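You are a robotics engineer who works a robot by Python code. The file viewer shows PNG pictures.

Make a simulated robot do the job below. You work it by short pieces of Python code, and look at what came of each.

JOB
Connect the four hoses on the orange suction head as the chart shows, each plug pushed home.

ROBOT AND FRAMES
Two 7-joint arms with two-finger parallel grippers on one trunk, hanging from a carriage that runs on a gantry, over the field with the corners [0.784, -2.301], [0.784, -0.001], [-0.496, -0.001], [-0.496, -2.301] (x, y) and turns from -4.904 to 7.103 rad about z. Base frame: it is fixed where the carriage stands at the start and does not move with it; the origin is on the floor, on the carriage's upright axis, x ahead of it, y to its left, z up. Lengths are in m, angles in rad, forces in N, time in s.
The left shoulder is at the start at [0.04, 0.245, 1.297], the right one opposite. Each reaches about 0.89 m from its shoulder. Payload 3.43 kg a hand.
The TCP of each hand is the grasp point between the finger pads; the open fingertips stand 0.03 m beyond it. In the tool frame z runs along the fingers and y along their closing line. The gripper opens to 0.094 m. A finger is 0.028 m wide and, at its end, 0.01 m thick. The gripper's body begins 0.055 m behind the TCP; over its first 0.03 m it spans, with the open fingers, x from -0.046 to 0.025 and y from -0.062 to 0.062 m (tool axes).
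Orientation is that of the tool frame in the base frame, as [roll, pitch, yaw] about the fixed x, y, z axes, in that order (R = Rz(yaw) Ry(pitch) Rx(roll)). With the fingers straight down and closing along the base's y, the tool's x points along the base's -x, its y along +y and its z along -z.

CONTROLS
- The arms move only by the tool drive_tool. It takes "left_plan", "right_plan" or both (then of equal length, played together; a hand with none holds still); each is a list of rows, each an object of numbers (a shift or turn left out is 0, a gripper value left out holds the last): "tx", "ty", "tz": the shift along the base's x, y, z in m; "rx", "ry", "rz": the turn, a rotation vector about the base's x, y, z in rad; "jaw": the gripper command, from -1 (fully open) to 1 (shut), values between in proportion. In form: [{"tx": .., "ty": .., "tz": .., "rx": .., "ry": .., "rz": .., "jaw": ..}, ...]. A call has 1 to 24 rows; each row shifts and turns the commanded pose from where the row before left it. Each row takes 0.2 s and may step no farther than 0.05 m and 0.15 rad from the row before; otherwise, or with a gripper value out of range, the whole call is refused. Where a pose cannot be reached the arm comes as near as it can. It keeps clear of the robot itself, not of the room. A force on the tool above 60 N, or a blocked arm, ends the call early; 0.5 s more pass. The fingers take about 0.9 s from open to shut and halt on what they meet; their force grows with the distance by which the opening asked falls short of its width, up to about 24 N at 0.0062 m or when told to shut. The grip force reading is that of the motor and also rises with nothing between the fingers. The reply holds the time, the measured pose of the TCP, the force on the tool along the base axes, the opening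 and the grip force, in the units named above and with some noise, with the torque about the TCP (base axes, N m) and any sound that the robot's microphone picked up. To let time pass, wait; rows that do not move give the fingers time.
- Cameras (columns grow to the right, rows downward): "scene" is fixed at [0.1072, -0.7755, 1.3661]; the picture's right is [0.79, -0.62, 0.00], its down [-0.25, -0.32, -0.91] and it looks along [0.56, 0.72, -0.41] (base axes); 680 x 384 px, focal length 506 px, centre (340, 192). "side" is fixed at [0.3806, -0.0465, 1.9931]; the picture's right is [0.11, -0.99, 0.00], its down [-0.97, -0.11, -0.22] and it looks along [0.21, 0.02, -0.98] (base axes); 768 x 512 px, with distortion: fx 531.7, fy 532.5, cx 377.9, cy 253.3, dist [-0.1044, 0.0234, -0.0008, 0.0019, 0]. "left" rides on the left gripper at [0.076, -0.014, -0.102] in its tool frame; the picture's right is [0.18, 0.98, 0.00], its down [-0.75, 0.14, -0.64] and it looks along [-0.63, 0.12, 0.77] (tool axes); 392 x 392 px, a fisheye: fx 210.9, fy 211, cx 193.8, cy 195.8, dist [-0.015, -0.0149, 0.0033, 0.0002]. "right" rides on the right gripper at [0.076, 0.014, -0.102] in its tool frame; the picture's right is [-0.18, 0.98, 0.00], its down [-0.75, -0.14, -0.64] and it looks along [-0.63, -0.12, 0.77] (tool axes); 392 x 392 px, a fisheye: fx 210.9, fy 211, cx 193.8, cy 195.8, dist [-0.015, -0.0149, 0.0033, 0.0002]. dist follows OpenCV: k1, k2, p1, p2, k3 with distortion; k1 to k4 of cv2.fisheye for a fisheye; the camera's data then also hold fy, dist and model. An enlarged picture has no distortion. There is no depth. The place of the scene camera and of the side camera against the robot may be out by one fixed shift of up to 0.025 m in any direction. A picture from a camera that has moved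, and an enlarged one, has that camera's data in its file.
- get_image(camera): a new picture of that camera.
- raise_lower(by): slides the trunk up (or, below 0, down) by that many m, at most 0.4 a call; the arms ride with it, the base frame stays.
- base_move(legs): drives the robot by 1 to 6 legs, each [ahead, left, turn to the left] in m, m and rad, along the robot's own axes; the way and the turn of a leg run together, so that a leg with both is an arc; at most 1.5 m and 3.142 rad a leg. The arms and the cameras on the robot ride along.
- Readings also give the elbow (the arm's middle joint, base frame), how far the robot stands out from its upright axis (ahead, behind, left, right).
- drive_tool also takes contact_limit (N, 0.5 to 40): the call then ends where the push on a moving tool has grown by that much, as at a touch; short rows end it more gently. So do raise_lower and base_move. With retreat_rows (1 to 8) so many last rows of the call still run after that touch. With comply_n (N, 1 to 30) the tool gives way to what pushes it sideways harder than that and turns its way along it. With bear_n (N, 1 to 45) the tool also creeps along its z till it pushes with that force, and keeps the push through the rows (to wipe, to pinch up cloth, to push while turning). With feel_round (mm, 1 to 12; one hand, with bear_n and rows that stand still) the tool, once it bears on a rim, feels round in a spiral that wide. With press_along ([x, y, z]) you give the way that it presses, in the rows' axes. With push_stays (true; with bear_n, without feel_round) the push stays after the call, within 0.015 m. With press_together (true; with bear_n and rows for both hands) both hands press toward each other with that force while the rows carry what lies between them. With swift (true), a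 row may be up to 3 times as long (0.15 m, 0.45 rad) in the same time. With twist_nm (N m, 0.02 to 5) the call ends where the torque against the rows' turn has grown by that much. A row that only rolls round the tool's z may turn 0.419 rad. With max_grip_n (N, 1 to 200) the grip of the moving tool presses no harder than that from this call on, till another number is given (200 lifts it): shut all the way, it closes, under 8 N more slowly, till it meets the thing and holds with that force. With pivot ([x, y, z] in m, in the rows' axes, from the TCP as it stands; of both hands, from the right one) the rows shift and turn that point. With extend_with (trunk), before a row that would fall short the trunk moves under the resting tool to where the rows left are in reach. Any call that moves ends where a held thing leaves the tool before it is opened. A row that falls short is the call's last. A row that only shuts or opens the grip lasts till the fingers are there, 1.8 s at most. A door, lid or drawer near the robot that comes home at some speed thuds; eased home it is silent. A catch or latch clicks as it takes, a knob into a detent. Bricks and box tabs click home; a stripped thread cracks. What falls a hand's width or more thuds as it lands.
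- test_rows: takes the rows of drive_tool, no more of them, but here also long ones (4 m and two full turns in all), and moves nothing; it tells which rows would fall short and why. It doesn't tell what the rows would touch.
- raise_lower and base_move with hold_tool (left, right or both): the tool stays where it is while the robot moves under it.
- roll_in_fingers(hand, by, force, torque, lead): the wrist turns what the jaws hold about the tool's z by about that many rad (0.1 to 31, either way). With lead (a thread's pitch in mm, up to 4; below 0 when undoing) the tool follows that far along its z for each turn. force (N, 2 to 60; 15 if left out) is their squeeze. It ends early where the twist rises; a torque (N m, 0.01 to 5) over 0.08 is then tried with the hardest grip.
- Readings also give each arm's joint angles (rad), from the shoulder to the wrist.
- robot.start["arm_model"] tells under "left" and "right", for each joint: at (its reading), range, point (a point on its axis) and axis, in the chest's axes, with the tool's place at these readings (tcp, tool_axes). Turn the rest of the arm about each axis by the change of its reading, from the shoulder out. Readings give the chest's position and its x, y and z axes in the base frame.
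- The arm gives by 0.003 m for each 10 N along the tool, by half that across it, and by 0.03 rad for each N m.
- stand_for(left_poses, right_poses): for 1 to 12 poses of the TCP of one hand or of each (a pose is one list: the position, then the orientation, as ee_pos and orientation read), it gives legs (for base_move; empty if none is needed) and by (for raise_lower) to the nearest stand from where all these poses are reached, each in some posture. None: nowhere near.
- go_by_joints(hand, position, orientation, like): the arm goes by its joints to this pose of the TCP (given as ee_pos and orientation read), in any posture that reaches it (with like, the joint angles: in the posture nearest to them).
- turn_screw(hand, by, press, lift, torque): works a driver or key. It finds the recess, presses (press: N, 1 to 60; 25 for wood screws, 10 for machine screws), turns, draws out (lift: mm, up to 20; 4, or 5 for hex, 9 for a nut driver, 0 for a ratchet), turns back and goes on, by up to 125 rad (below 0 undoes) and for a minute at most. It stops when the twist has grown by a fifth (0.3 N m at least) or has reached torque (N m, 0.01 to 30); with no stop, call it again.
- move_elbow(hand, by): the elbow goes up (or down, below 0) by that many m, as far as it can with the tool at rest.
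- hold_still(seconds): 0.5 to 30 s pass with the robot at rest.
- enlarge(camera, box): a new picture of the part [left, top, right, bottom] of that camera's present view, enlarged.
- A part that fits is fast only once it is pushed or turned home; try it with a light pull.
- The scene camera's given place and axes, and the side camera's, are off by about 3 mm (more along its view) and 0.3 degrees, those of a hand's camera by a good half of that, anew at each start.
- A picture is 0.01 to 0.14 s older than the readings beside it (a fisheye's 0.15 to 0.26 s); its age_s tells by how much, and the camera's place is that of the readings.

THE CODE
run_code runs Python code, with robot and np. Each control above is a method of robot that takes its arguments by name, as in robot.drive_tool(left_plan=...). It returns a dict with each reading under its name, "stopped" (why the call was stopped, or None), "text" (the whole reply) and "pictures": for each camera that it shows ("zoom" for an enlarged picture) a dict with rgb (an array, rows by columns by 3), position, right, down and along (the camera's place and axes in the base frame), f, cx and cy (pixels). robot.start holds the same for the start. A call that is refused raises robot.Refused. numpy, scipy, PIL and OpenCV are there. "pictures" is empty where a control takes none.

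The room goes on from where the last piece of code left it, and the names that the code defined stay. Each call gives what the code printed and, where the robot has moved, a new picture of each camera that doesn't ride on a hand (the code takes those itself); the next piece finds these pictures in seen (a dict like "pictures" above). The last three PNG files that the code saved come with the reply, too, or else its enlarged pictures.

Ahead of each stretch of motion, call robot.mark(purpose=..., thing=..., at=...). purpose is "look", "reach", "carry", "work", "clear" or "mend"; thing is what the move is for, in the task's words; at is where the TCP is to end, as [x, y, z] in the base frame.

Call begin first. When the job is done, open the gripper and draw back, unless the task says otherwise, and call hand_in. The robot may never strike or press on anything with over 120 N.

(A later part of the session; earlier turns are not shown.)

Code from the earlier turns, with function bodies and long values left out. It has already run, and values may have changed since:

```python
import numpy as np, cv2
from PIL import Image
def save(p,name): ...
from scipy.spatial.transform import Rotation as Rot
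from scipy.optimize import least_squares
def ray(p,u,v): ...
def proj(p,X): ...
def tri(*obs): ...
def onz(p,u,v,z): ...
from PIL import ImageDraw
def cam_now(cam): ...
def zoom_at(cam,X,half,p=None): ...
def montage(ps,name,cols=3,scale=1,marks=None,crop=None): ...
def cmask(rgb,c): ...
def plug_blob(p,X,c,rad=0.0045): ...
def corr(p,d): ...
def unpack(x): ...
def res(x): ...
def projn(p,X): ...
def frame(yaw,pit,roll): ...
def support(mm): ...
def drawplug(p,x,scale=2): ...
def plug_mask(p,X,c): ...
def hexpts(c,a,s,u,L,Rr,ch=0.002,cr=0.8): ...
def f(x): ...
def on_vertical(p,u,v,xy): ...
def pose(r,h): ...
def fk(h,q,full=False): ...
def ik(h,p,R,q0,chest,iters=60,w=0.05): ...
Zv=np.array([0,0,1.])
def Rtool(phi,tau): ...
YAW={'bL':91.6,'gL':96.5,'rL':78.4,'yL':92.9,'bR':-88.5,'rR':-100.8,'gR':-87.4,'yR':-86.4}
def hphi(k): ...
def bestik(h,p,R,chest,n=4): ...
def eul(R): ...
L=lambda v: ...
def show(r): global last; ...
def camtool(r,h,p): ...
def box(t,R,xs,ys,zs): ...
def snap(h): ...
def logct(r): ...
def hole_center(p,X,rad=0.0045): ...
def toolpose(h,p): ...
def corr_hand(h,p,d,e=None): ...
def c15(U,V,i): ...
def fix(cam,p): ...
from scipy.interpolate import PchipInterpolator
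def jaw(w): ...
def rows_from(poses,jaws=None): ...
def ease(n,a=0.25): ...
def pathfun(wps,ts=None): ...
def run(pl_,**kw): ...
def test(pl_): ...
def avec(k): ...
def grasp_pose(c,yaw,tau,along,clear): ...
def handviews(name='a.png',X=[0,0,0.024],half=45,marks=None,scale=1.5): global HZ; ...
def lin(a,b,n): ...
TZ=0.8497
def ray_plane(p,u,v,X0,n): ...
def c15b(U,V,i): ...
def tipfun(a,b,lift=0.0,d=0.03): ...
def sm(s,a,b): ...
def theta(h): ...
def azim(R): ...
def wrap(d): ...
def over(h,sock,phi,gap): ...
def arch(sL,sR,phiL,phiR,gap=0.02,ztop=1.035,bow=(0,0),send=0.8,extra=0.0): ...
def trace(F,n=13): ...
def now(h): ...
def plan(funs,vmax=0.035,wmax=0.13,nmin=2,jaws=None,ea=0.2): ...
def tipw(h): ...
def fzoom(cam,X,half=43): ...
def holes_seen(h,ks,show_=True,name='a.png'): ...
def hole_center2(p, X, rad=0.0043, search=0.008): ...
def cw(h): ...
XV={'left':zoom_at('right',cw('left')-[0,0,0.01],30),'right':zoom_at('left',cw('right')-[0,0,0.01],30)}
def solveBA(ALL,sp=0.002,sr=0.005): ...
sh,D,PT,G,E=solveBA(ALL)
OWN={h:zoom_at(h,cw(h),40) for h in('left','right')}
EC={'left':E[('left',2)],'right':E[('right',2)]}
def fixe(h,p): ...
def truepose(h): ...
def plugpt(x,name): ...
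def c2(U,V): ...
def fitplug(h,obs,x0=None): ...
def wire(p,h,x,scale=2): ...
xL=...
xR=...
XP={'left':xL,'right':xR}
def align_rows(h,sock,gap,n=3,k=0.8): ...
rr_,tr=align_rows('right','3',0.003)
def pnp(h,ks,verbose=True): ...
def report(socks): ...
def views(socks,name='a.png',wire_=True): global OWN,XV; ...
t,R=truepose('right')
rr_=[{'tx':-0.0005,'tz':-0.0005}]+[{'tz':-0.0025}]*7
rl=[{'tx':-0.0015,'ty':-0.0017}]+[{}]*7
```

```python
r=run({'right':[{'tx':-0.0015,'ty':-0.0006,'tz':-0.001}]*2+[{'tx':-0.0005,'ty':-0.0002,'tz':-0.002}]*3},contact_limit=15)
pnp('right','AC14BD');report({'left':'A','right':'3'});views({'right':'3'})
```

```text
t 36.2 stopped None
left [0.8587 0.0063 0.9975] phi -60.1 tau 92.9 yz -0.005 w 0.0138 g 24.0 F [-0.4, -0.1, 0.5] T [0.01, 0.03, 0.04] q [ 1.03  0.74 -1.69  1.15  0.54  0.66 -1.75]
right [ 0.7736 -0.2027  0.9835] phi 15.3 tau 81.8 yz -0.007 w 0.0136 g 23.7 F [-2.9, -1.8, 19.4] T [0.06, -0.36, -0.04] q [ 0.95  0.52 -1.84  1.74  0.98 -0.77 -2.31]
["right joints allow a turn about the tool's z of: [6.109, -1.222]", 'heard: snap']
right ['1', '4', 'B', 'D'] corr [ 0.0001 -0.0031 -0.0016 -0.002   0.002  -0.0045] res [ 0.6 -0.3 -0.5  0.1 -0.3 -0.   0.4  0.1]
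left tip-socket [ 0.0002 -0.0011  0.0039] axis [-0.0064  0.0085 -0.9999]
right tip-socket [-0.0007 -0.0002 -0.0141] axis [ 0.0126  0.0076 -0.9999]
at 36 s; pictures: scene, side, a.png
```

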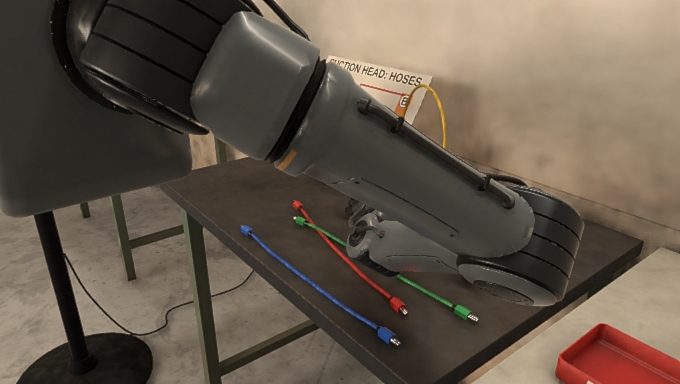

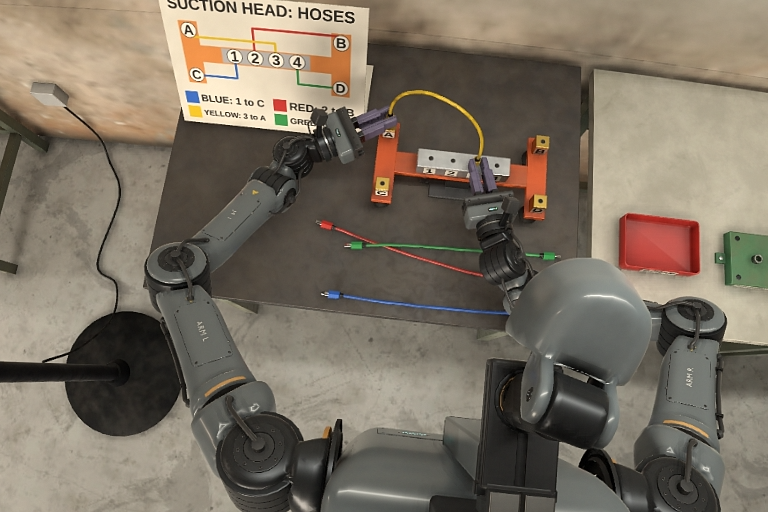

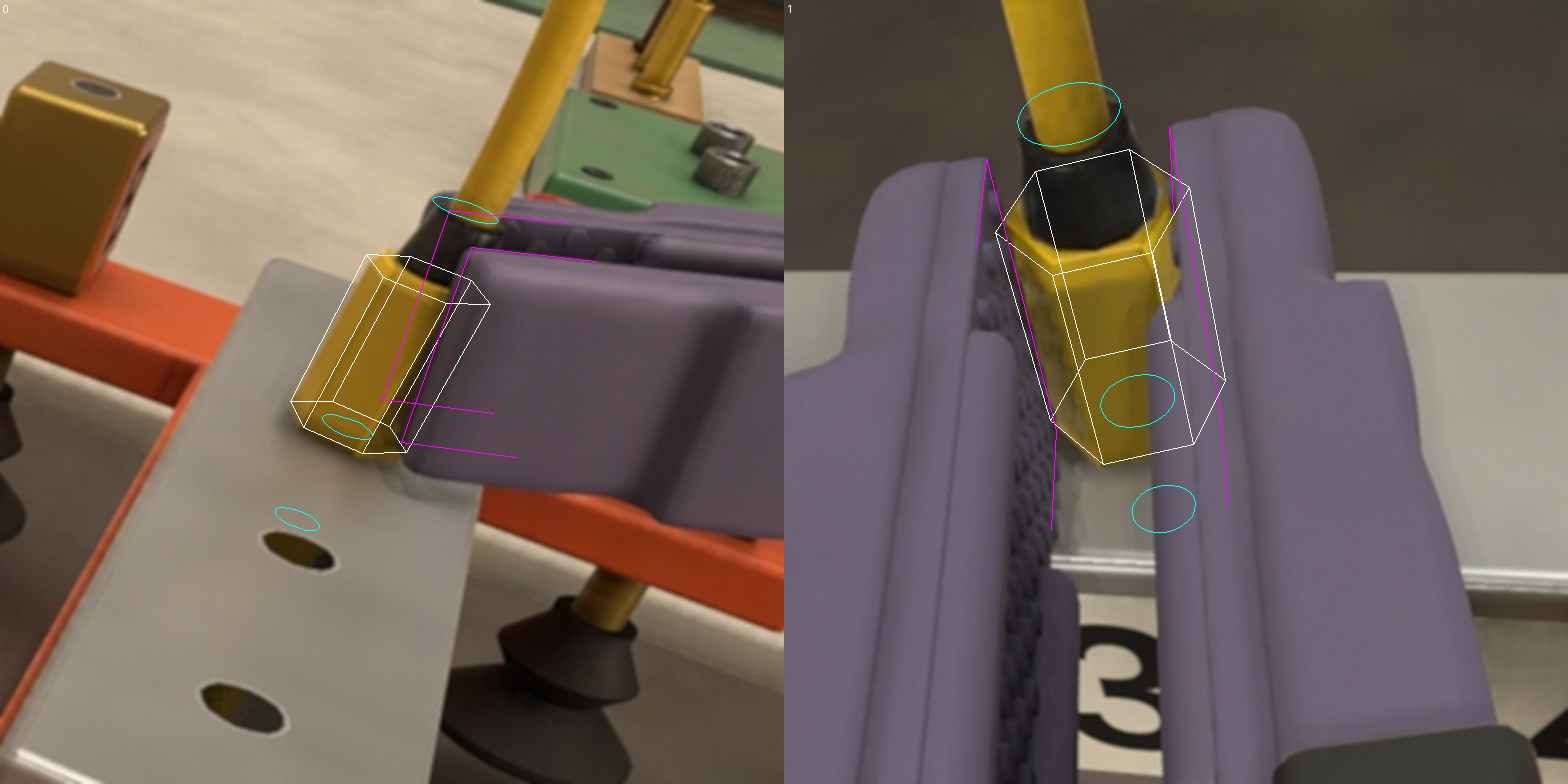

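```python
z_before=zoom_at('left',PT['3']+[0,0,0.008],16)
r=run({'right':[{'tx':-0.0008,'ty':-0.0004,'tz':-0.002}]*2},contact_limit=8)
pnp('right','AC14BD');pnp('left','12BD');report({'left':'A','right':'3'})
z_after=zoom_at('left',PT['3']+[0,0,0.008],16)
montage([z_before,z_after],'a.png',scale=2)
```

```text
t 37.1 stopped None
left [0.8594 0.0066 0.9974] phi -60.0 tau 93.0 yz -0.005 w 0.0138 g 24.0 F [0.9, 0.1, -0.3] T [-0.02, 0.0, 0.01] q [ 1.03  0.74 -1.69  1.15  0.54  0.66 -1.75]
right [ 0.7732 -0.2037  0.9811] phi 15.4 tau 82.7 yz -0.011 w 0.0139 g 23.5 F [-0.7, 0.0, 27.4] T [0.14, -0.65, 0.0] q [ 0.94  0.51 -1.84  1.73  1.   -0.75 -2.31]
["right joints allow a turn about the tool's z of: [6.109, -1.222]"]
right ['1', '4', 'B', 'D'] corr [-0.     -0.0036  0.0003 -0.0028  0.0015 -0.0053] res [ 0.6 -0.1 -0.6 -0.2 -0.2  0.2  0.5  0.2]
left ['1', '2', 'B'] corr [-0.0019  0.0035 -0.003  -0.0001  0.0003 -0.0012] res [-0.1  0.1  0.2 -0.1 -0.  -0. ]
left tip-socket [ 0.0014 -0.0007  0.0042] axis [-0.0066  0.0099 -0.9999]
right tip-socket [-0.0004 -0.0001 -0.0144] axis [ 0.026   0.015  -0.9996]
at 37 s; pictures: scene, side, a.png
```

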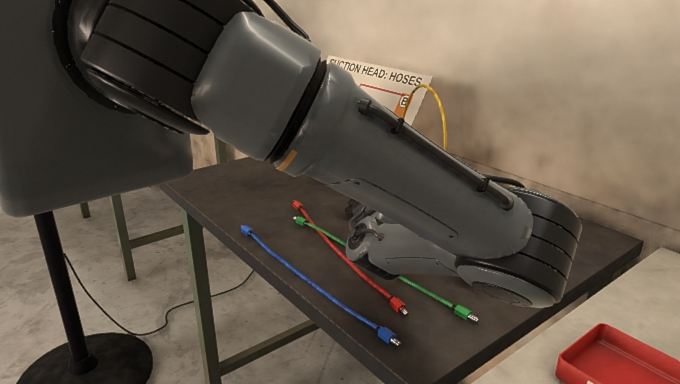

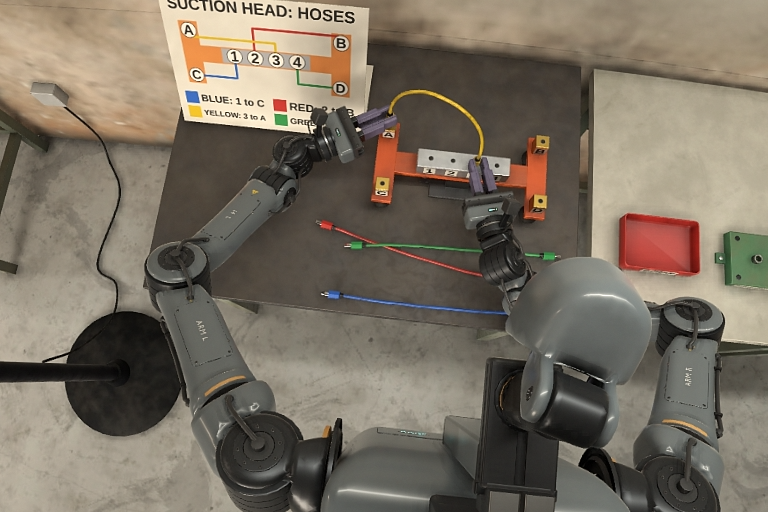

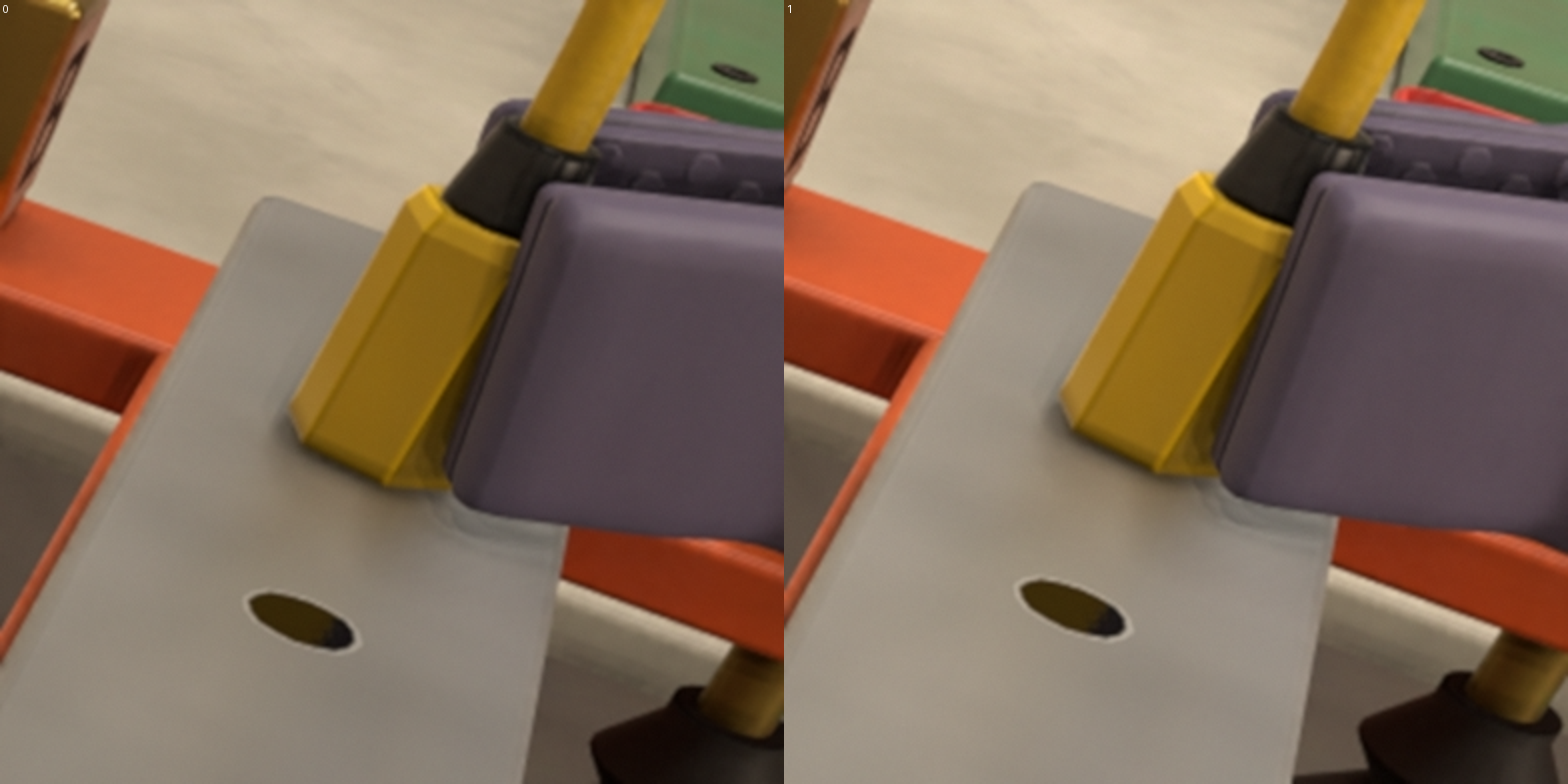

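```python
robot.mark(purpose='work',thing='light pull on the yellow plug in socket 3',at=L(truepose('right')[0]))
r=run({'right':[{'tx':0.0075/4,'ty':0.0032/4,'tz':0.017/4}]*4})
pnp('right','AC14BD');pnp('left','12BD');report({'left':'A','right':'3'});views({'left':'A','right':'3'})
```

```text
t 38.2 stopped None
left [0.858  0.0066 0.9969] phi -59.8 tau 92.9 yz -0.003 w 0.0138 g 23.7 F [-0.2, -0.6, -0.7] T [0.03, -0.01, -0.02] q [ 1.03  0.74 -1.69  1.15  0.54  0.66 -1.75]
right [ 0.7738 -0.2019  0.9827] phi 15.3 tau 80.1 yz 0.000 w 0.0137 g 24.0 F [-1.0, -1.4, -3.0] T [-0.08, 0.13, -0.03] q [ 0.96  0.52 -1.82  1.75  0.92 -0.8  -2.29]
["right joints allow a turn about the tool's z of: [5.934, -1.222]"]
right ['1', '4', 'B', 'D'] corr [-0.0015 -0.0026 -0.0013  0.003  -0.0068 -0.0081] res [-0.1 -0.1  0.3  0.   0.1 -0.9 -0.6  0.8]
left ['1', '2', 'B'] corr [-0.0003  0.0027 -0.0024 -0.0001 -0.0001 -0.0009] res [-0.3 -0.1  0.2 -0.1  0.1  0.2]
left tip-socket [-0.0005 -0.001   0.0036] axis [-0.0068  0.0095 -0.9999]
right tip-socket [-0.0002  0.     -0.0151] axis [-0.0102 -0.0025 -0.9999]
at 38 s; pictures: scene, side, a.png
```

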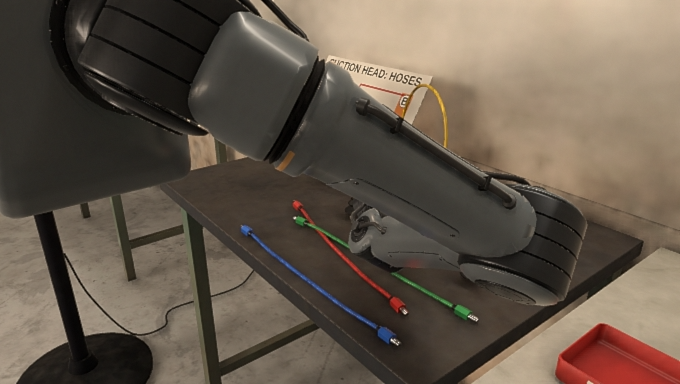

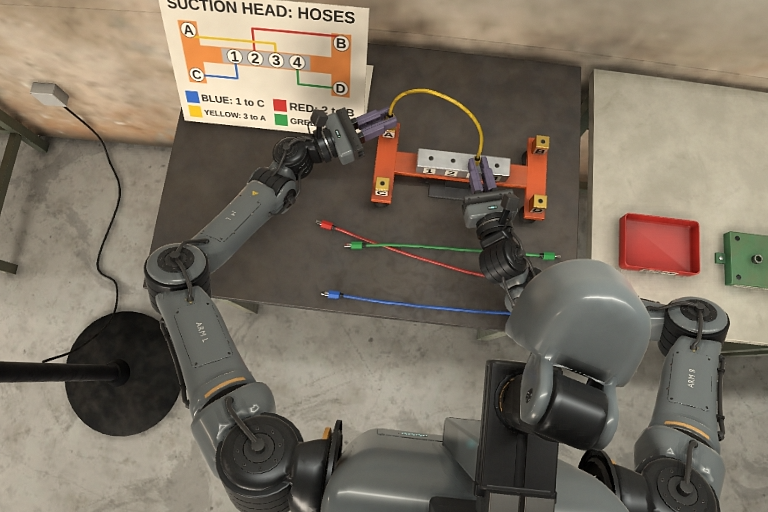

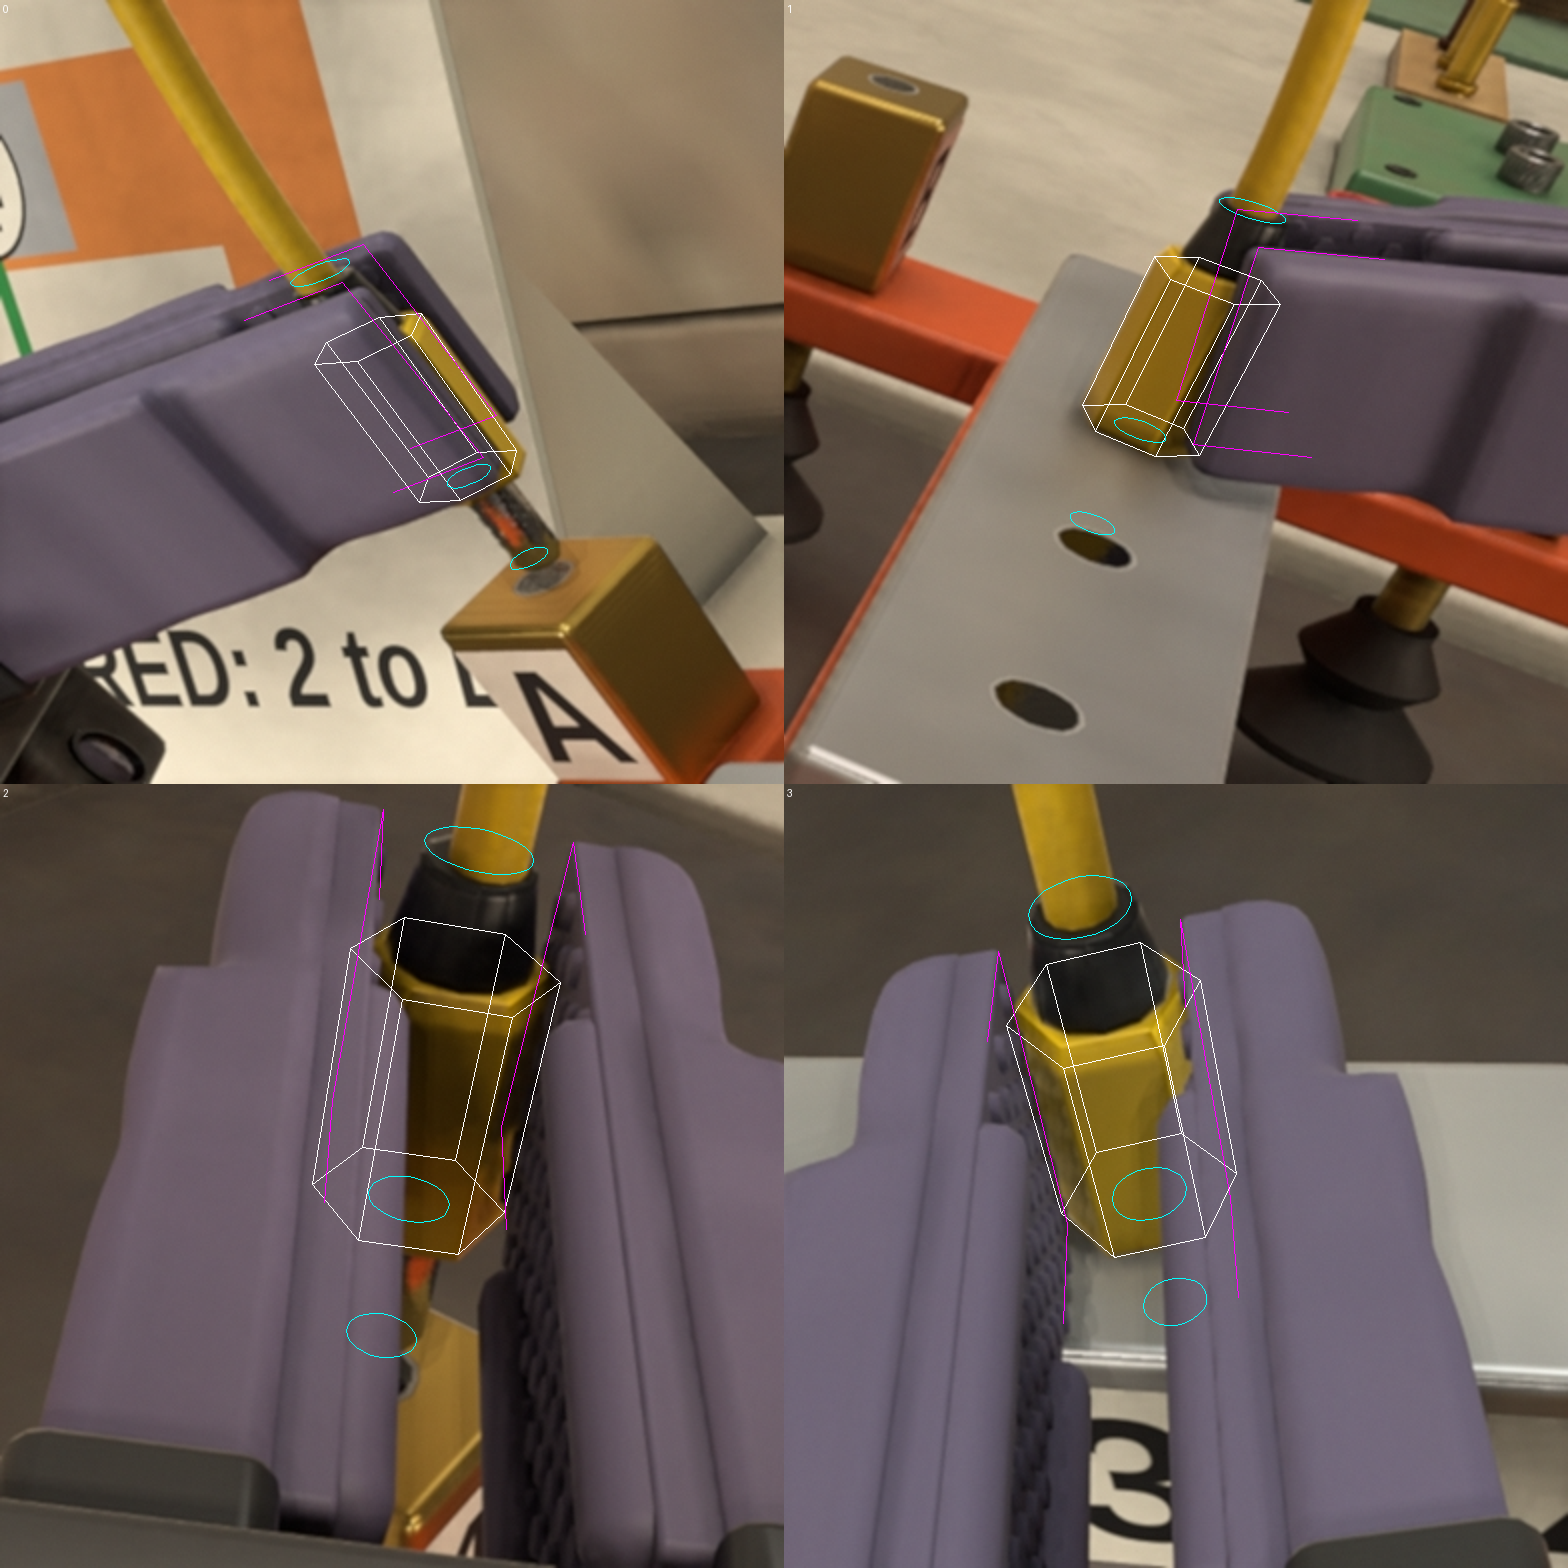

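```python
def hvec(h):
    p=np.radians(azim(now(h)[1]));return np.array([np.cos(p),np.sin(p),0])
def row(d,**k): return dict(tx=float(d[0]),ty=float(d[1]),tz=float(d[2]),**k)
hl=hvec('left')
robot.mark(purpose='work',thing='yellow plug into socket A',at=L(truepose('left')[0]-[0,0,0.018]))
rl=[row([-0.0002,0.0005,-0.002])]+[row([0,0,-0.003])]*2+[row(-0.003*Zv-0.0008*hl)]*4
r=run({'left':rl},contact_limit=14)
pnp('left','12BD');report({'left':'A'})
```

```text
t 39.9 stopped None
left [0.8561 0.0092 0.9845] phi -59.9 tau 93.8 yz -0.010 w 0.0138 g 23.8 F [1.2, -0.2, 11.3] T [-0.18, -0.15, 0.02] q [ 0.99  0.71 -1.66  1.09  0.57  0.7  -1.75]
right [ 0.774  -0.2019  0.9828] phi 15.2 tau 79.8 yz 0.000 w 0.0137 g 23.7 F [-3.7, -1.5, -5.1] T [-0.13, 0.28, -0.05] q [ 0.96  0.53 -1.82  1.76  0.91 -0.8  -2.28]
["left joints allow a turn about the tool's z of: [1.745, -6.283]"]
left ['1', '2'] corr [-0.0008  0.0026 -0.0027  0.0007  0.0002 -0.001 ] res [-0.1 -0.2  0.1  0.3]
left tip-socket [-0.0005  0.0021 -0.0087] axis [ 0.0049 -0.0004 -1.    ]
at 40 s; pictures: scene, side, 400_zoom.png, 401_zoom.png, 402_zoom.png
```

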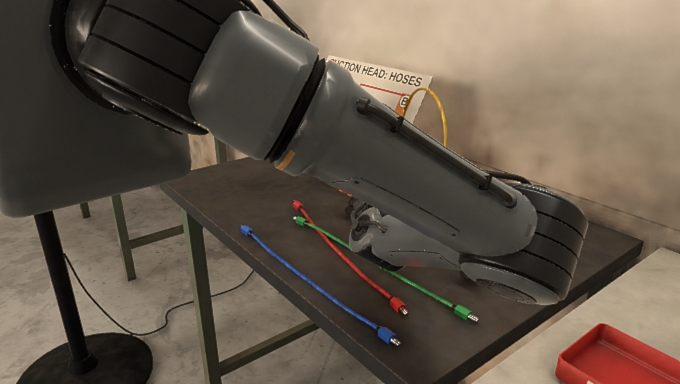

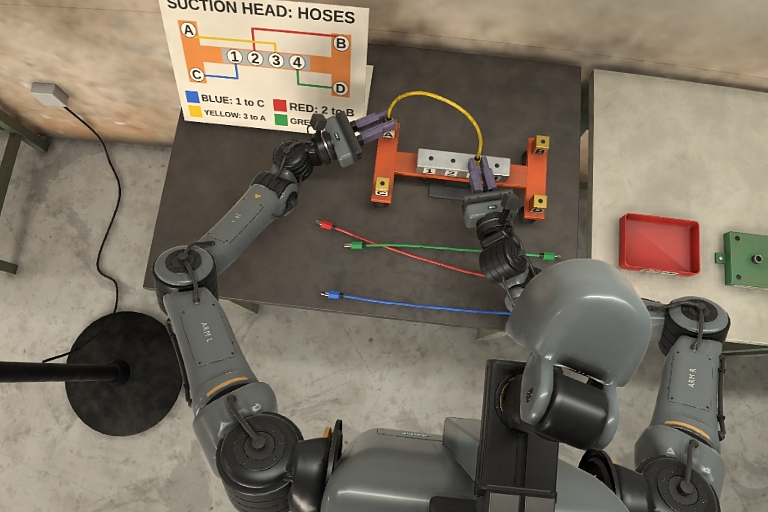

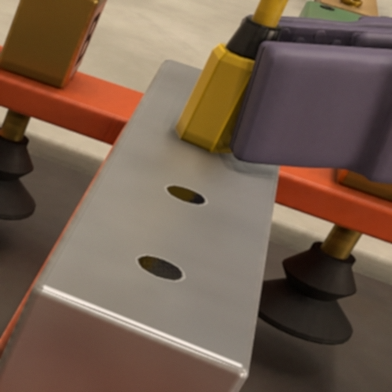

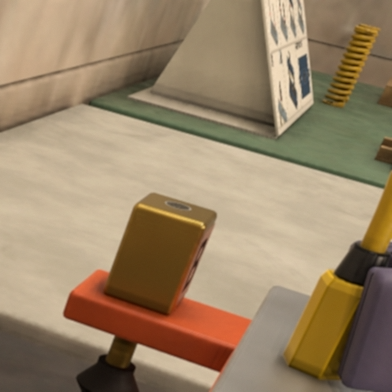

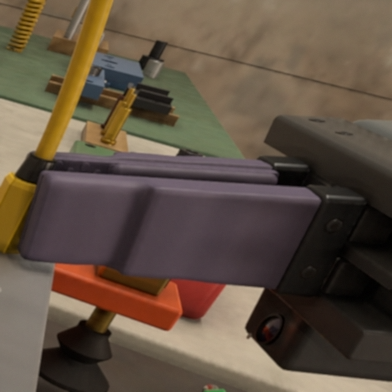

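```python
r=run({'left':[row(-0.0025*Zv-0.0003*hl)]*5,'right':[{'jaw':jaw(0.028)}]+[{}]*4},contact_limit=16)
pnp('left','12');pnp('right','14BD');report({'left':'A'})
montage([zoom_at('right',PT['A']+[0,0,0.008],20),zoom_at('left',PT['3']+[0,0,0.008],16)],'a.png',scale=2)
```

```text
t 42.6 stopped stopped in row 5 (left hand): the force on the tool changed by as much as was asked; the commanded pose now lies on the row's line, as far along as the tool got
left [0.858  0.0089 0.9781] phi -60.3 tau 94.8 yz -0.014 w 0.0138 g 24.0 F [2.6, 0.5, 1.1] T [0.04, 0.0, 0.04] q [ 0.96  0.68 -1.64  1.05  0.59  0.73 -1.74]
right [ 0.773  -0.2024  0.9835] phi 15.2 tau 79.6 yz 0.001 w 0.028 g 0.1 F [0.8, -0.6, 0.8] T [0.01, -0.01, 0.0] q [ 0.96  0.53 -1.81  1.76  0.91 -0.81 -2.28]
["left joints allow a turn about the tool's z of: [1.92, -6.283]", "right joints allow a turn about the tool's z of: [5.76, -1.396]", 'heard: snap', "stopped in row 5 (left hand): the force on the tool changed by as much as was asked; the commanded pose now lies on the row's line, as far along as the tool got"]
left ['1', '2'] corr [-0.0012  0.003  -0.003  -0.0004  0.0001 -0.0011] res [-0.3  0.2  0.3 -0.2]
right ['1', '4', 'B', 'D'] corr [-0.0004 -0.0019 -0.0021 -0.0024 -0.0002 -0.0062] res [ 0.6 -0.2 -0.4 -0.  -0.3 -0.3  0.2  0.5]
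left tip-socket [ 0.      0.0011 -0.0146] axis [ 0.0182 -0.013  -0.9998]
at 43 s; pictures: scene, side, a.png
```

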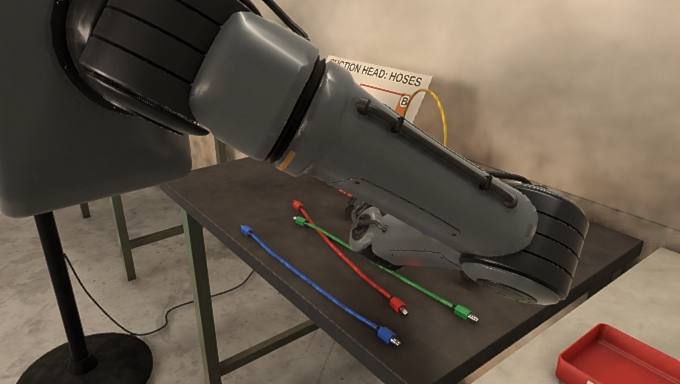

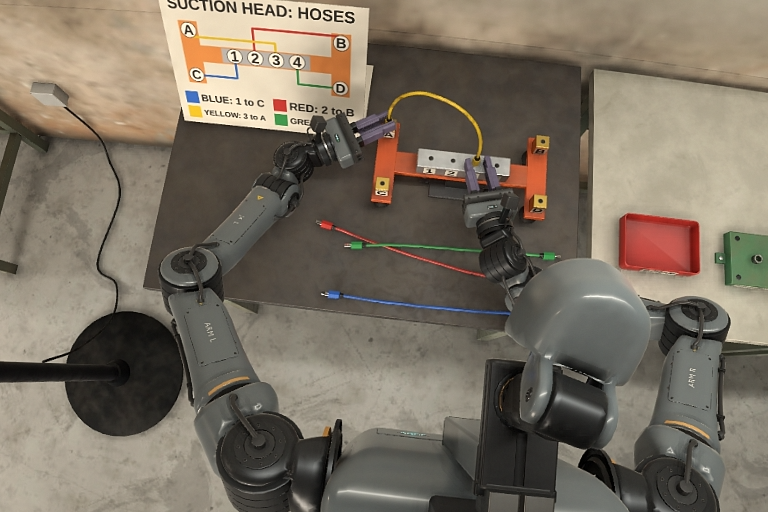

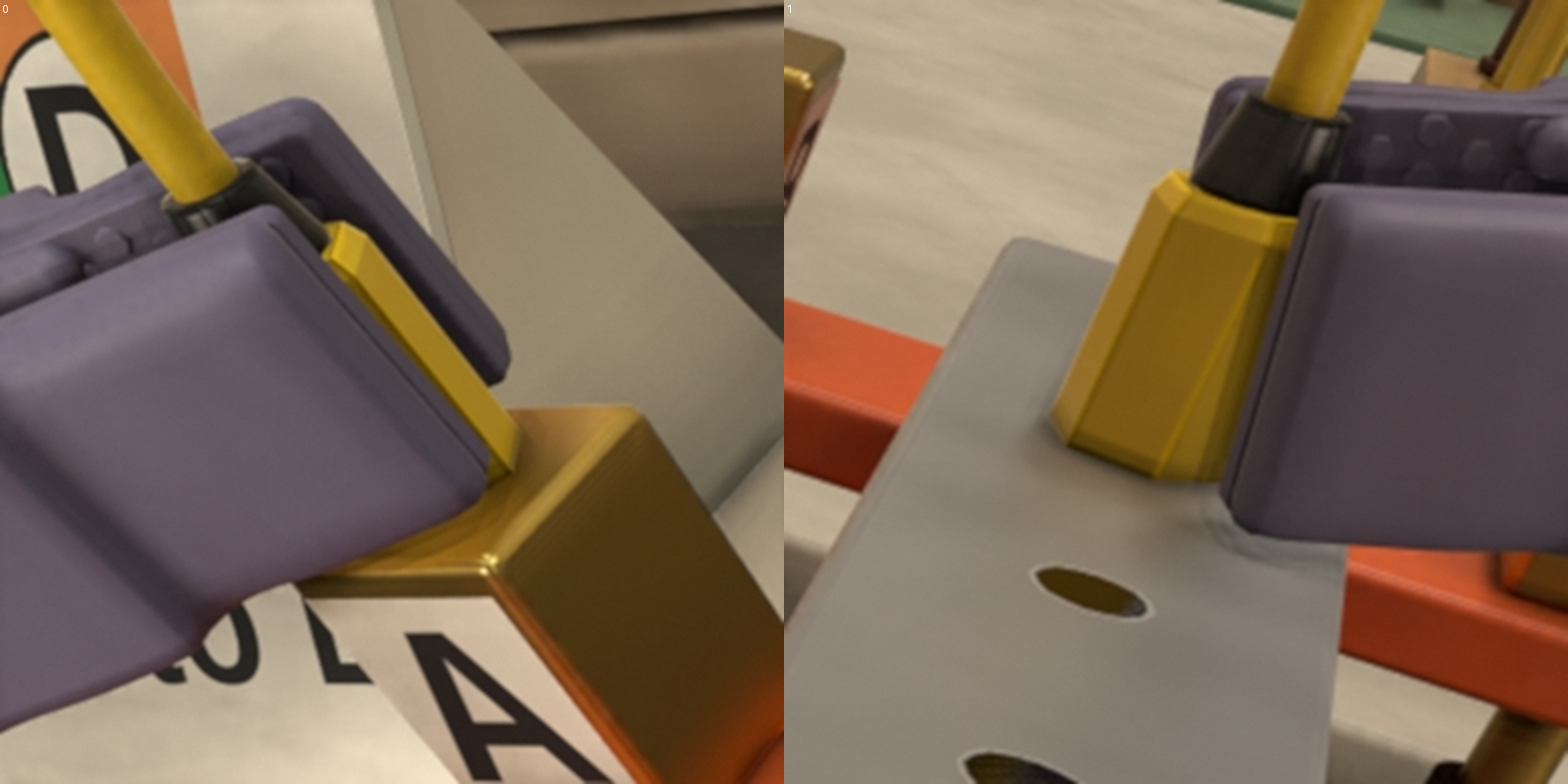

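```python
robot.mark(purpose='work',thing='light pull on the yellow plug in socket A',at=L(truepose('left')[0]))
r=run({'left':[row(0.002*Zv+0.0004*hl+np.array([0.0005,0,0]))]*2})
pnp('left','12');report({'left':'A'})
def ortho(p,cx,cy,z,half=0.07,px=0.0002):
    n=int(2*half/px);g=(np.arange(n)-n/2)*px;GX,GY=np.meshgrid(cx-g,cy-g,indexing='ij')
    uv=projn(p,np.stack([GX.ravel(),GY.ravel(),np.full(n*n,z)],1)).astype(np.float32)
    im=Image.fromarray(cv2.remap(p['rgb'].astype(np.uint8),uv[:,0].reshape(n,n),uv[:,1].reshape(n,n),cv2.INTER_CUBIC));d=ImageDraw.Draw(im)
    for v in np.arange(np.ceil((cx-half)*50)/50,cx+half,0.02):
        i=(cx-v)/px+n/2;d.line([0,i,n,i],fill=(110,110,110));d.text((2,i),'%.2f'%v,fill=(255,255,255))
    for v in np.arange(np.ceil((cy-half)*50)/50,cy+half,0.02):
        j=(cy-v)/px+n/2;d.line([j,0,j,n],fill=(110,110,110));d.text((j+2,2),'%.2f'%v,fill=(255,255,255))
    return im
zz=fzoom('side',[0.645,0.05,0.857])
im=ortho(zz,0.64,0.05,0.856);d=ImageDraw.Draw(im)
def drawf(d,cx,cy,T,yaw,w,half=0.07,px=0.0002,col=(255,0,255)):
    n=int(2*half/px);a=np.array([np.cos(np.radians(yaw)),np.sin(np.radians(yaw))]);s=np.array([a[1],-a[0]])
    for sg in(-1,1):
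        P=[np.array(T[:2])+a*u+s*sg*v for u,v in((-.014,w/2),(.014,w/2),(.014,w/2+.01),(-.014,w/2+.01),(-.014,w/2))]
        d.line([((cy-q[1])/px+n/2,(cx-q[0])/px+n/2) for q in P],fill=col)
drawf(d,0.64,0.05,PT['gL']-0.005*avec('gL'),YAW['gL'],0.024)
drawf(d,0.64,0.05,PT['gL']+0.028*avec('gL')-[0.003,0,0],YAW['gL'],0.024,col=(0,255,255))
im.save('a.png')
```

```text
t 43.3 stopped None
left [0.858  0.0086 0.9783] phi -60.2 tau 94.2 yz -0.012 w 0.0138 g 23.6 F [4.9, 0.1, -7.4] T [0.17, -0.03, 0.13] q [ 0.97  0.69 -1.65  1.06  0.58  0.72 -1.75]
right [ 0.7727 -0.2026  0.9834] phi 15.2 tau 79.6 yz 0.001 w 0.028 g 0.0 F [-0.3, 0.4, 0.3] T [0.03, 0.02, 0.01] q [ 0.96  0.53 -1.81  1.76  0.91 -0.81 -2.28]
["left joints allow a turn about the tool's z of: [1.92, -6.283]"]
left ['1', '2'] corr [-0.0009  0.0032 -0.003  -0.0005 -0.0001 -0.0006] res [-0.3  0.1  0.4 -0.1]
left tip-socket [-0.      0.0004 -0.0148] axis [ 0.0125 -0.006  -0.9999]
at 43 s; pictures: scene, side, a.png
```

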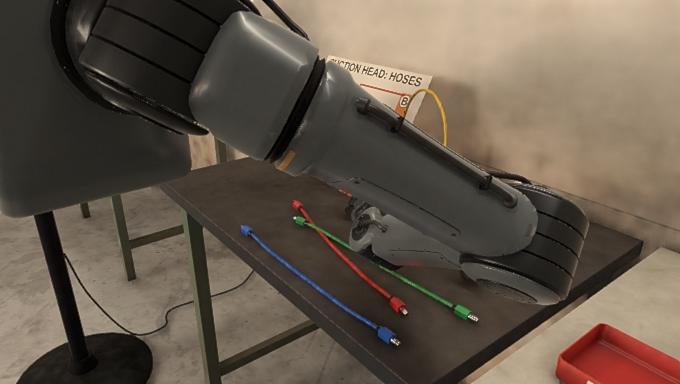

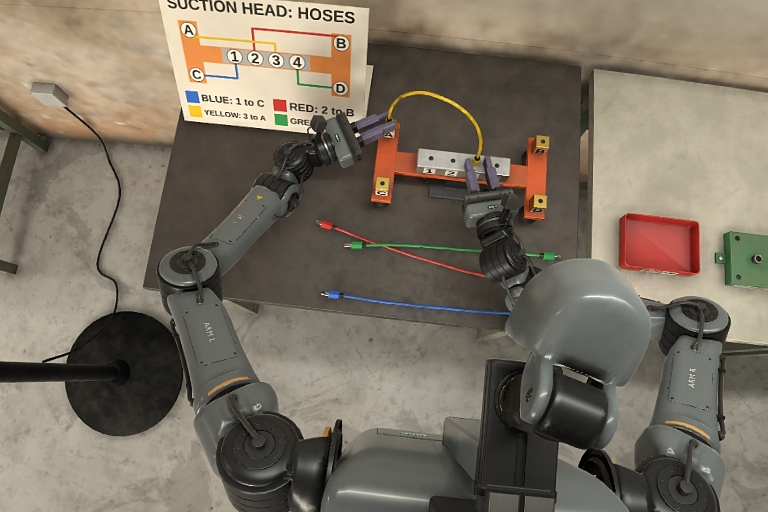

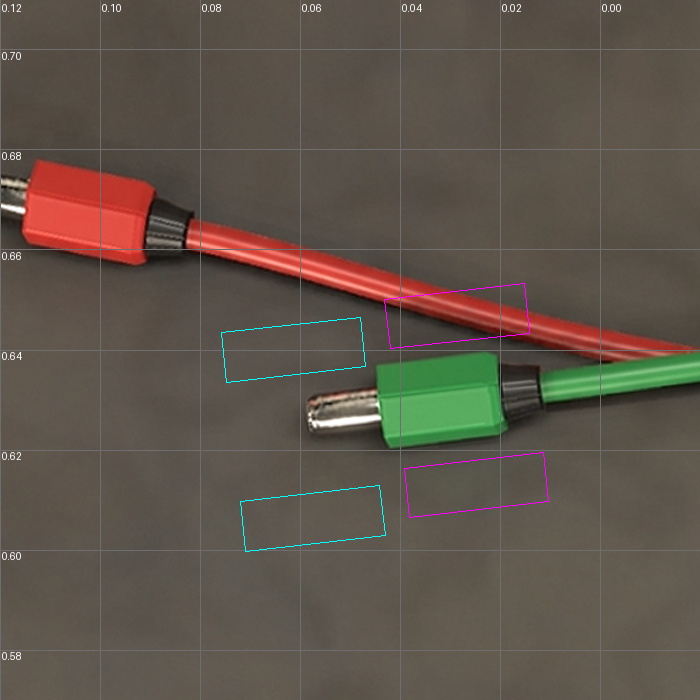

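```python
def boxpts(x0,x1,y0,y1,z0,z1,st_=0.012):
    g=[np.linspace(a,b,max(2,int((b-a)/st_)+2)) for a,b in((x0,x1),(y0,y1),(z0,z1))]
    P=np.stack(np.meshgrid(*g,indexing='ij'),-1).reshape(-1,3)
    on=np.zeros(len(P),bool)
    for i in range(3): on|=(P[:,i]==g[i][0])|(P[:,i]==g[i][-1])
    return P[on]
def handpts(h,w):
    cy=-0.014 if h=='left' else 0.014
    P=[boxpts(-.014,.014,w/2,w/2+.01,0.004,.03,.007),boxpts(-.014,.014,-w/2-.01,-w/2,0.004,.03,.007),boxpts(-.016,.016,w/2,w/2+.015,-.055,.004),boxpts(-.016,.016,-w/2-.015,-w/2,-.055,.004),
       boxpts(-.025,.025,-.058,.058,-.105,-.055),boxpts(-.046,-.025,-.022,.022,-.10,-.055),boxpts(.063,.105,cy-.018,cy+.018,-.135,-.094),boxpts(-.042,.042,-.042,.042,-.15,-.105),boxpts(-.05,.05,-.05,.05,-.24,-.15,.02)]
    return np.vstack(P)
BOX={'man':([0.785,-0.267,0.92],[0.823,-0.077,0.9603]),'armL':([0.7155,-0.033,0.85],[0.893,0.01,0.925]),'armR':([0.7155,-0.353,0.85],[0.893,-0.31,0.925]),'beam':([0.78,-0.31,0.85],[0.83,-0.03,0.925])}
for k in 'ABCD': BOX[k]=(PT[k]+[-.0135,-.0135,-.04],PT[k]+[.0135,.0135,0])
ARCH={}
def add_arch(name,s1,s2):
    a,b=PT[s1],PT[s2];d=np.linalg.norm(b-a);e=(b-a)/d;Lh=0.376
    def shape(k):
        s=np.linspace(0,1,61);th=np.pi/2*np.cos(np.pi*s)*0+np.pi/2*(1-2*s)+k*np.sin(2*np.pi*s)
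        thm=(th[1:]+th[:-1])/2;return np.r_[0,np.cumsum(np.cos(thm))]*Lh/60,np.r_[0,np.cumsum(np.sin(thm))]*Lh/60
    from scipy.optimize import brentq
    k=brentq(lambda k:shape(k)[0][-1]-d,-0.5,1.5);u,v=shape(k)
    P=a+np.outer(u,e)+np.outer(v+0.032,Zv);ARCH[name]=np.vstack([a+np.outer(np.linspace(0,.03,6),Zv),P,b+np.outer(np.linspace(.03,0,6),Zv)]);return ARCH[name]
from scipy.spatial import cKDTree
def clearance(F,w,n=25,skip=()):
    out={}
    def upd(key,d,s):
        if key not in out or d<out[key][0]: out[key]=(round(float(d),3),round(float(s),2))
    for s in np.linspace(0,1,n):
        W={}
        for h,f in F.items():
            t,R=f(s);P=handpts(h,w)@R.T+t;W[h]=P
            for k,(lo,hi) in BOX.items(): upd((h,k),np.linalg.norm(np.maximum(0,np.maximum(np.array(lo)-P,P-np.array(hi))),axis=1).min(),s)
            Q=P[P[:,1]>0.04]
            if len(Q): upd((h,'chart'),(((0.88+(Q[:,2]-0.85)*0.567)-Q[:,0])*0.87).min(),s)
            upd((h,'table'),P[:,2].min()-TZ,s)
            for k,A in ARCH.items(): upd((h,k),cKDTree(A).query(P)[0].min()-0.004,s)
        if len(W)==2: upd(('hands',''),cKDTree(W['left']).query(W['right'])[0].min(),s)
    print({k[0][0]+':'+k[1]:v for k,v in out.items() if v[0]<0.03})
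A_=add_arch('yellow','3','A');print(A_[:,2].max())
def phitau(R):
    phi=azim(R);hh=np.array([np.cos(np.radians(phi)),np.sin(np.radians(phi)),0]);return phi,np.degrees(np.arctan2(R[:,2]@hh,-R[2,2]))
def ptpath(start,wps,ts=None):
    # waypoints (position, phi, tau), smooth in all five numbers
    V=np.array([np.r_[start[0],phitau(start[1])]]+[np.r_[p,ph,ta] for p,ph,ta in wps])
    if ts is None:
        d=np.maximum(np.linalg.norm(np.diff(V[:,:3],axis=0),axis=1),0.25*np.radians(np.linalg.norm(np.diff(V[:,3:],axis=0),axis=1)));ts=np.r_[0,np.cumsum(d)]/d.sum()
    g=PchipInterpolator(ts,V);dR=Rot.from_matrix(start[1]@Rtool(*V[0,3:]).T).as_rotvec()
    def f(s):
        v=g(np.clip(s,0,1));return v[:3],Rot.from_rotvec(dR*(1-sm(s,0,0.5))).as_matrix()@Rtool(*v[3:])
    return f
TH=4
def side_(k): a=avec(k);return np.array([a[1],-a[0],0])
hl_=grasp_pose(PT['gL']-0.002*side_('gL'),YAW['gL'],-TH,0.038,0.022);hr_=grasp_pose(PT['gR'],YAW['gR'],-TH,-0.0055,0.022)
a,b=now('left'),now('right');a=(a[0]+[0,0,0.001],a[1])
F={'left':ptpath(a,[(a[0]-0.04*a[1][:,2]+[0,0,0.008],-61,88),([0.76,0.08,0.995],-70,55),([0.655,0.078,0.96],-80,12),(hl_[0],hphi('gL'),-TH)],[0,0.14,0.42,0.8,1]),
   'right':ptpath(b,[(b[0]-0.035*b[1][:,2]+[0,0,0.003],17,78),([0.685,-0.265,0.99],42,55),([0.655,-0.362,0.955],83,10),(hr_[0],hphi('gR'),-TH)],[0,0.14,0.42,0.8,1])}
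clearance(F,0.03);pl_=plan(F,vmax=0.04,wmax=0.14);test(pl_)
```

```text
1.1302654500166935
{'l:armL': (0.029, 0.0), 'l:A': (0.007, 0.0), 'l:table': (0.022, 1.0), 'l:yellow': (0.01, 0.0), 'r:man': (0.004, 0.0), 'r:D': (0.017, 1.0), 'r:table': (0.022, 1.0), 'r:yellow': (0.01, 0.0)}
19 every row is in reach
at 43 s; pictures: scene, side
```

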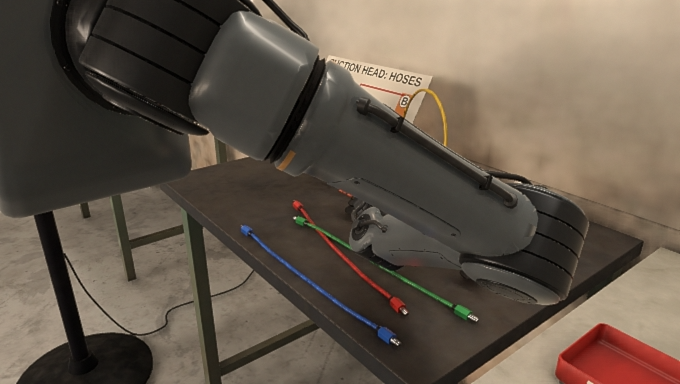

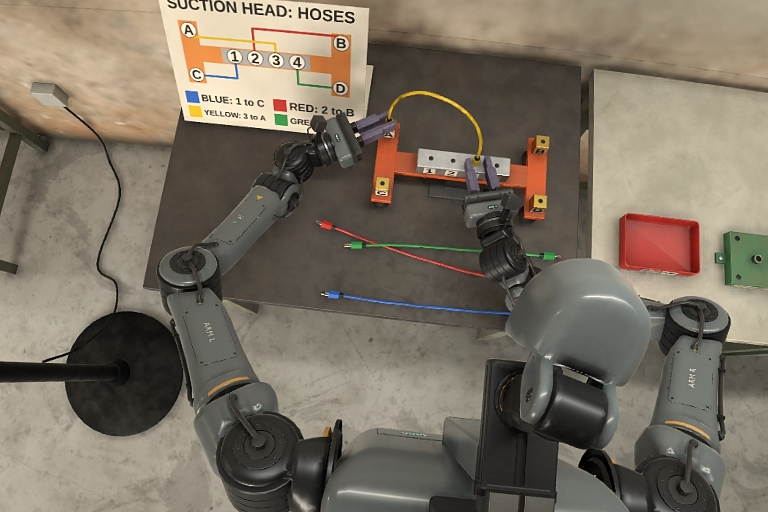

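```python
robot.mark(purpose='clear',thing='yellow hose',at=L(a[0]-0.04*a[1][:,2]))
r=run({'left':[{'jaw':jaw(0.027)}]})
a,b=now('left'),now('right')
F={'left':ptpath(a,[(a[0]-0.04*a[1][:,2]+[0,0,0.008],-61,88),([0.76,0.08,0.995],-70,55),([0.655,0.078,0.96],-80,12),(hl_[0],hphi('gL'),-TH)],[0,0.14,0.42,0.8,1]),
   'right':ptpath(b,[(b[0]-0.035*b[1][:,2]+[0,0,0.003],17,78),([0.685,-0.265,0.99],42,55),([0.655,-0.362,0.955],83,10),(hr_[0],hphi('gR'),-TH)],[0,0.14,0.42,0.8,1])}
pl_=plan(F,vmax=0.04,wmax=0.14,jaws={'right':lambda s:jaw(0.034) if s>0.3 else None})
robot.mark(purpose='reach',thing='green hose plugs',at=L(hl_[0]))
r=run(pl_)
def look_plugs(kl,kr,name='a.png',half=40):
    global HZ
    HZ={};ims=[]
    for h,k in(('left',kl),('right',kr)):
        HZ[h]=fix(h,zoom_at(h,PT[k],half));ims.append(HZ[h])
    montage(ims,name,scale=2,marks=[PT[k]+l*avec(k) for k in(kl,kr) for l in(0.027,0,-0.0195)])
look_plugs('gL','gR')
```

```text
t 44.5 stopped None
left [0.858  0.0086 0.9784] phi -60.0 tau 94.1 yz -0.012 w 0.0268 g 0.0 F [0.3, 0.9, -0.2] T [-0.01, 0.02, -0.02] q [ 0.97  0.69 -1.65  1.06  0.57  0.72 -1.75]
right [ 0.7736 -0.2022  0.9833] phi 15.2 tau 79.6 yz 0.001 w 0.028 g 0.0 F [0.0, 0.9, -0.1] T [0.05, -0.01, 0.01] q [ 0.96  0.53 -1.81  1.76  0.91 -0.81 -2.28]
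["left joints allow a turn about the tool's z of: [1.92, -6.283]"]
t 48.8 stopped None
left [0.6238 0.0668 0.9043] phi -83.4 tau -3.3 yz 0.002 w 0.0268 g 0.1 F [0.3, 0.2, 0.1] T [-0.01, -0.03, 0.0] q [ 1.71  0.68 -2.18  1.92 -1.1  -0.09 -1.83]
right [ 0.6529 -0.3768  0.9029] phi 92.8 tau -4.0 yz -0.001 w 0.0337 g 0.0 F [0.8, -0.9, -0.3] T [-0.04, 0.04, 0.02] q [ 1.59  0.62 -2.01  1.79 -1.21 -0.11 -2.04]
["left joints allow a turn about the tool's z of: [1.222, -4.887]", "right joints allow a turn about the tool's z of: [5.061, -1.047]"]
at 49 s; pictures: scene, side, a.png
```

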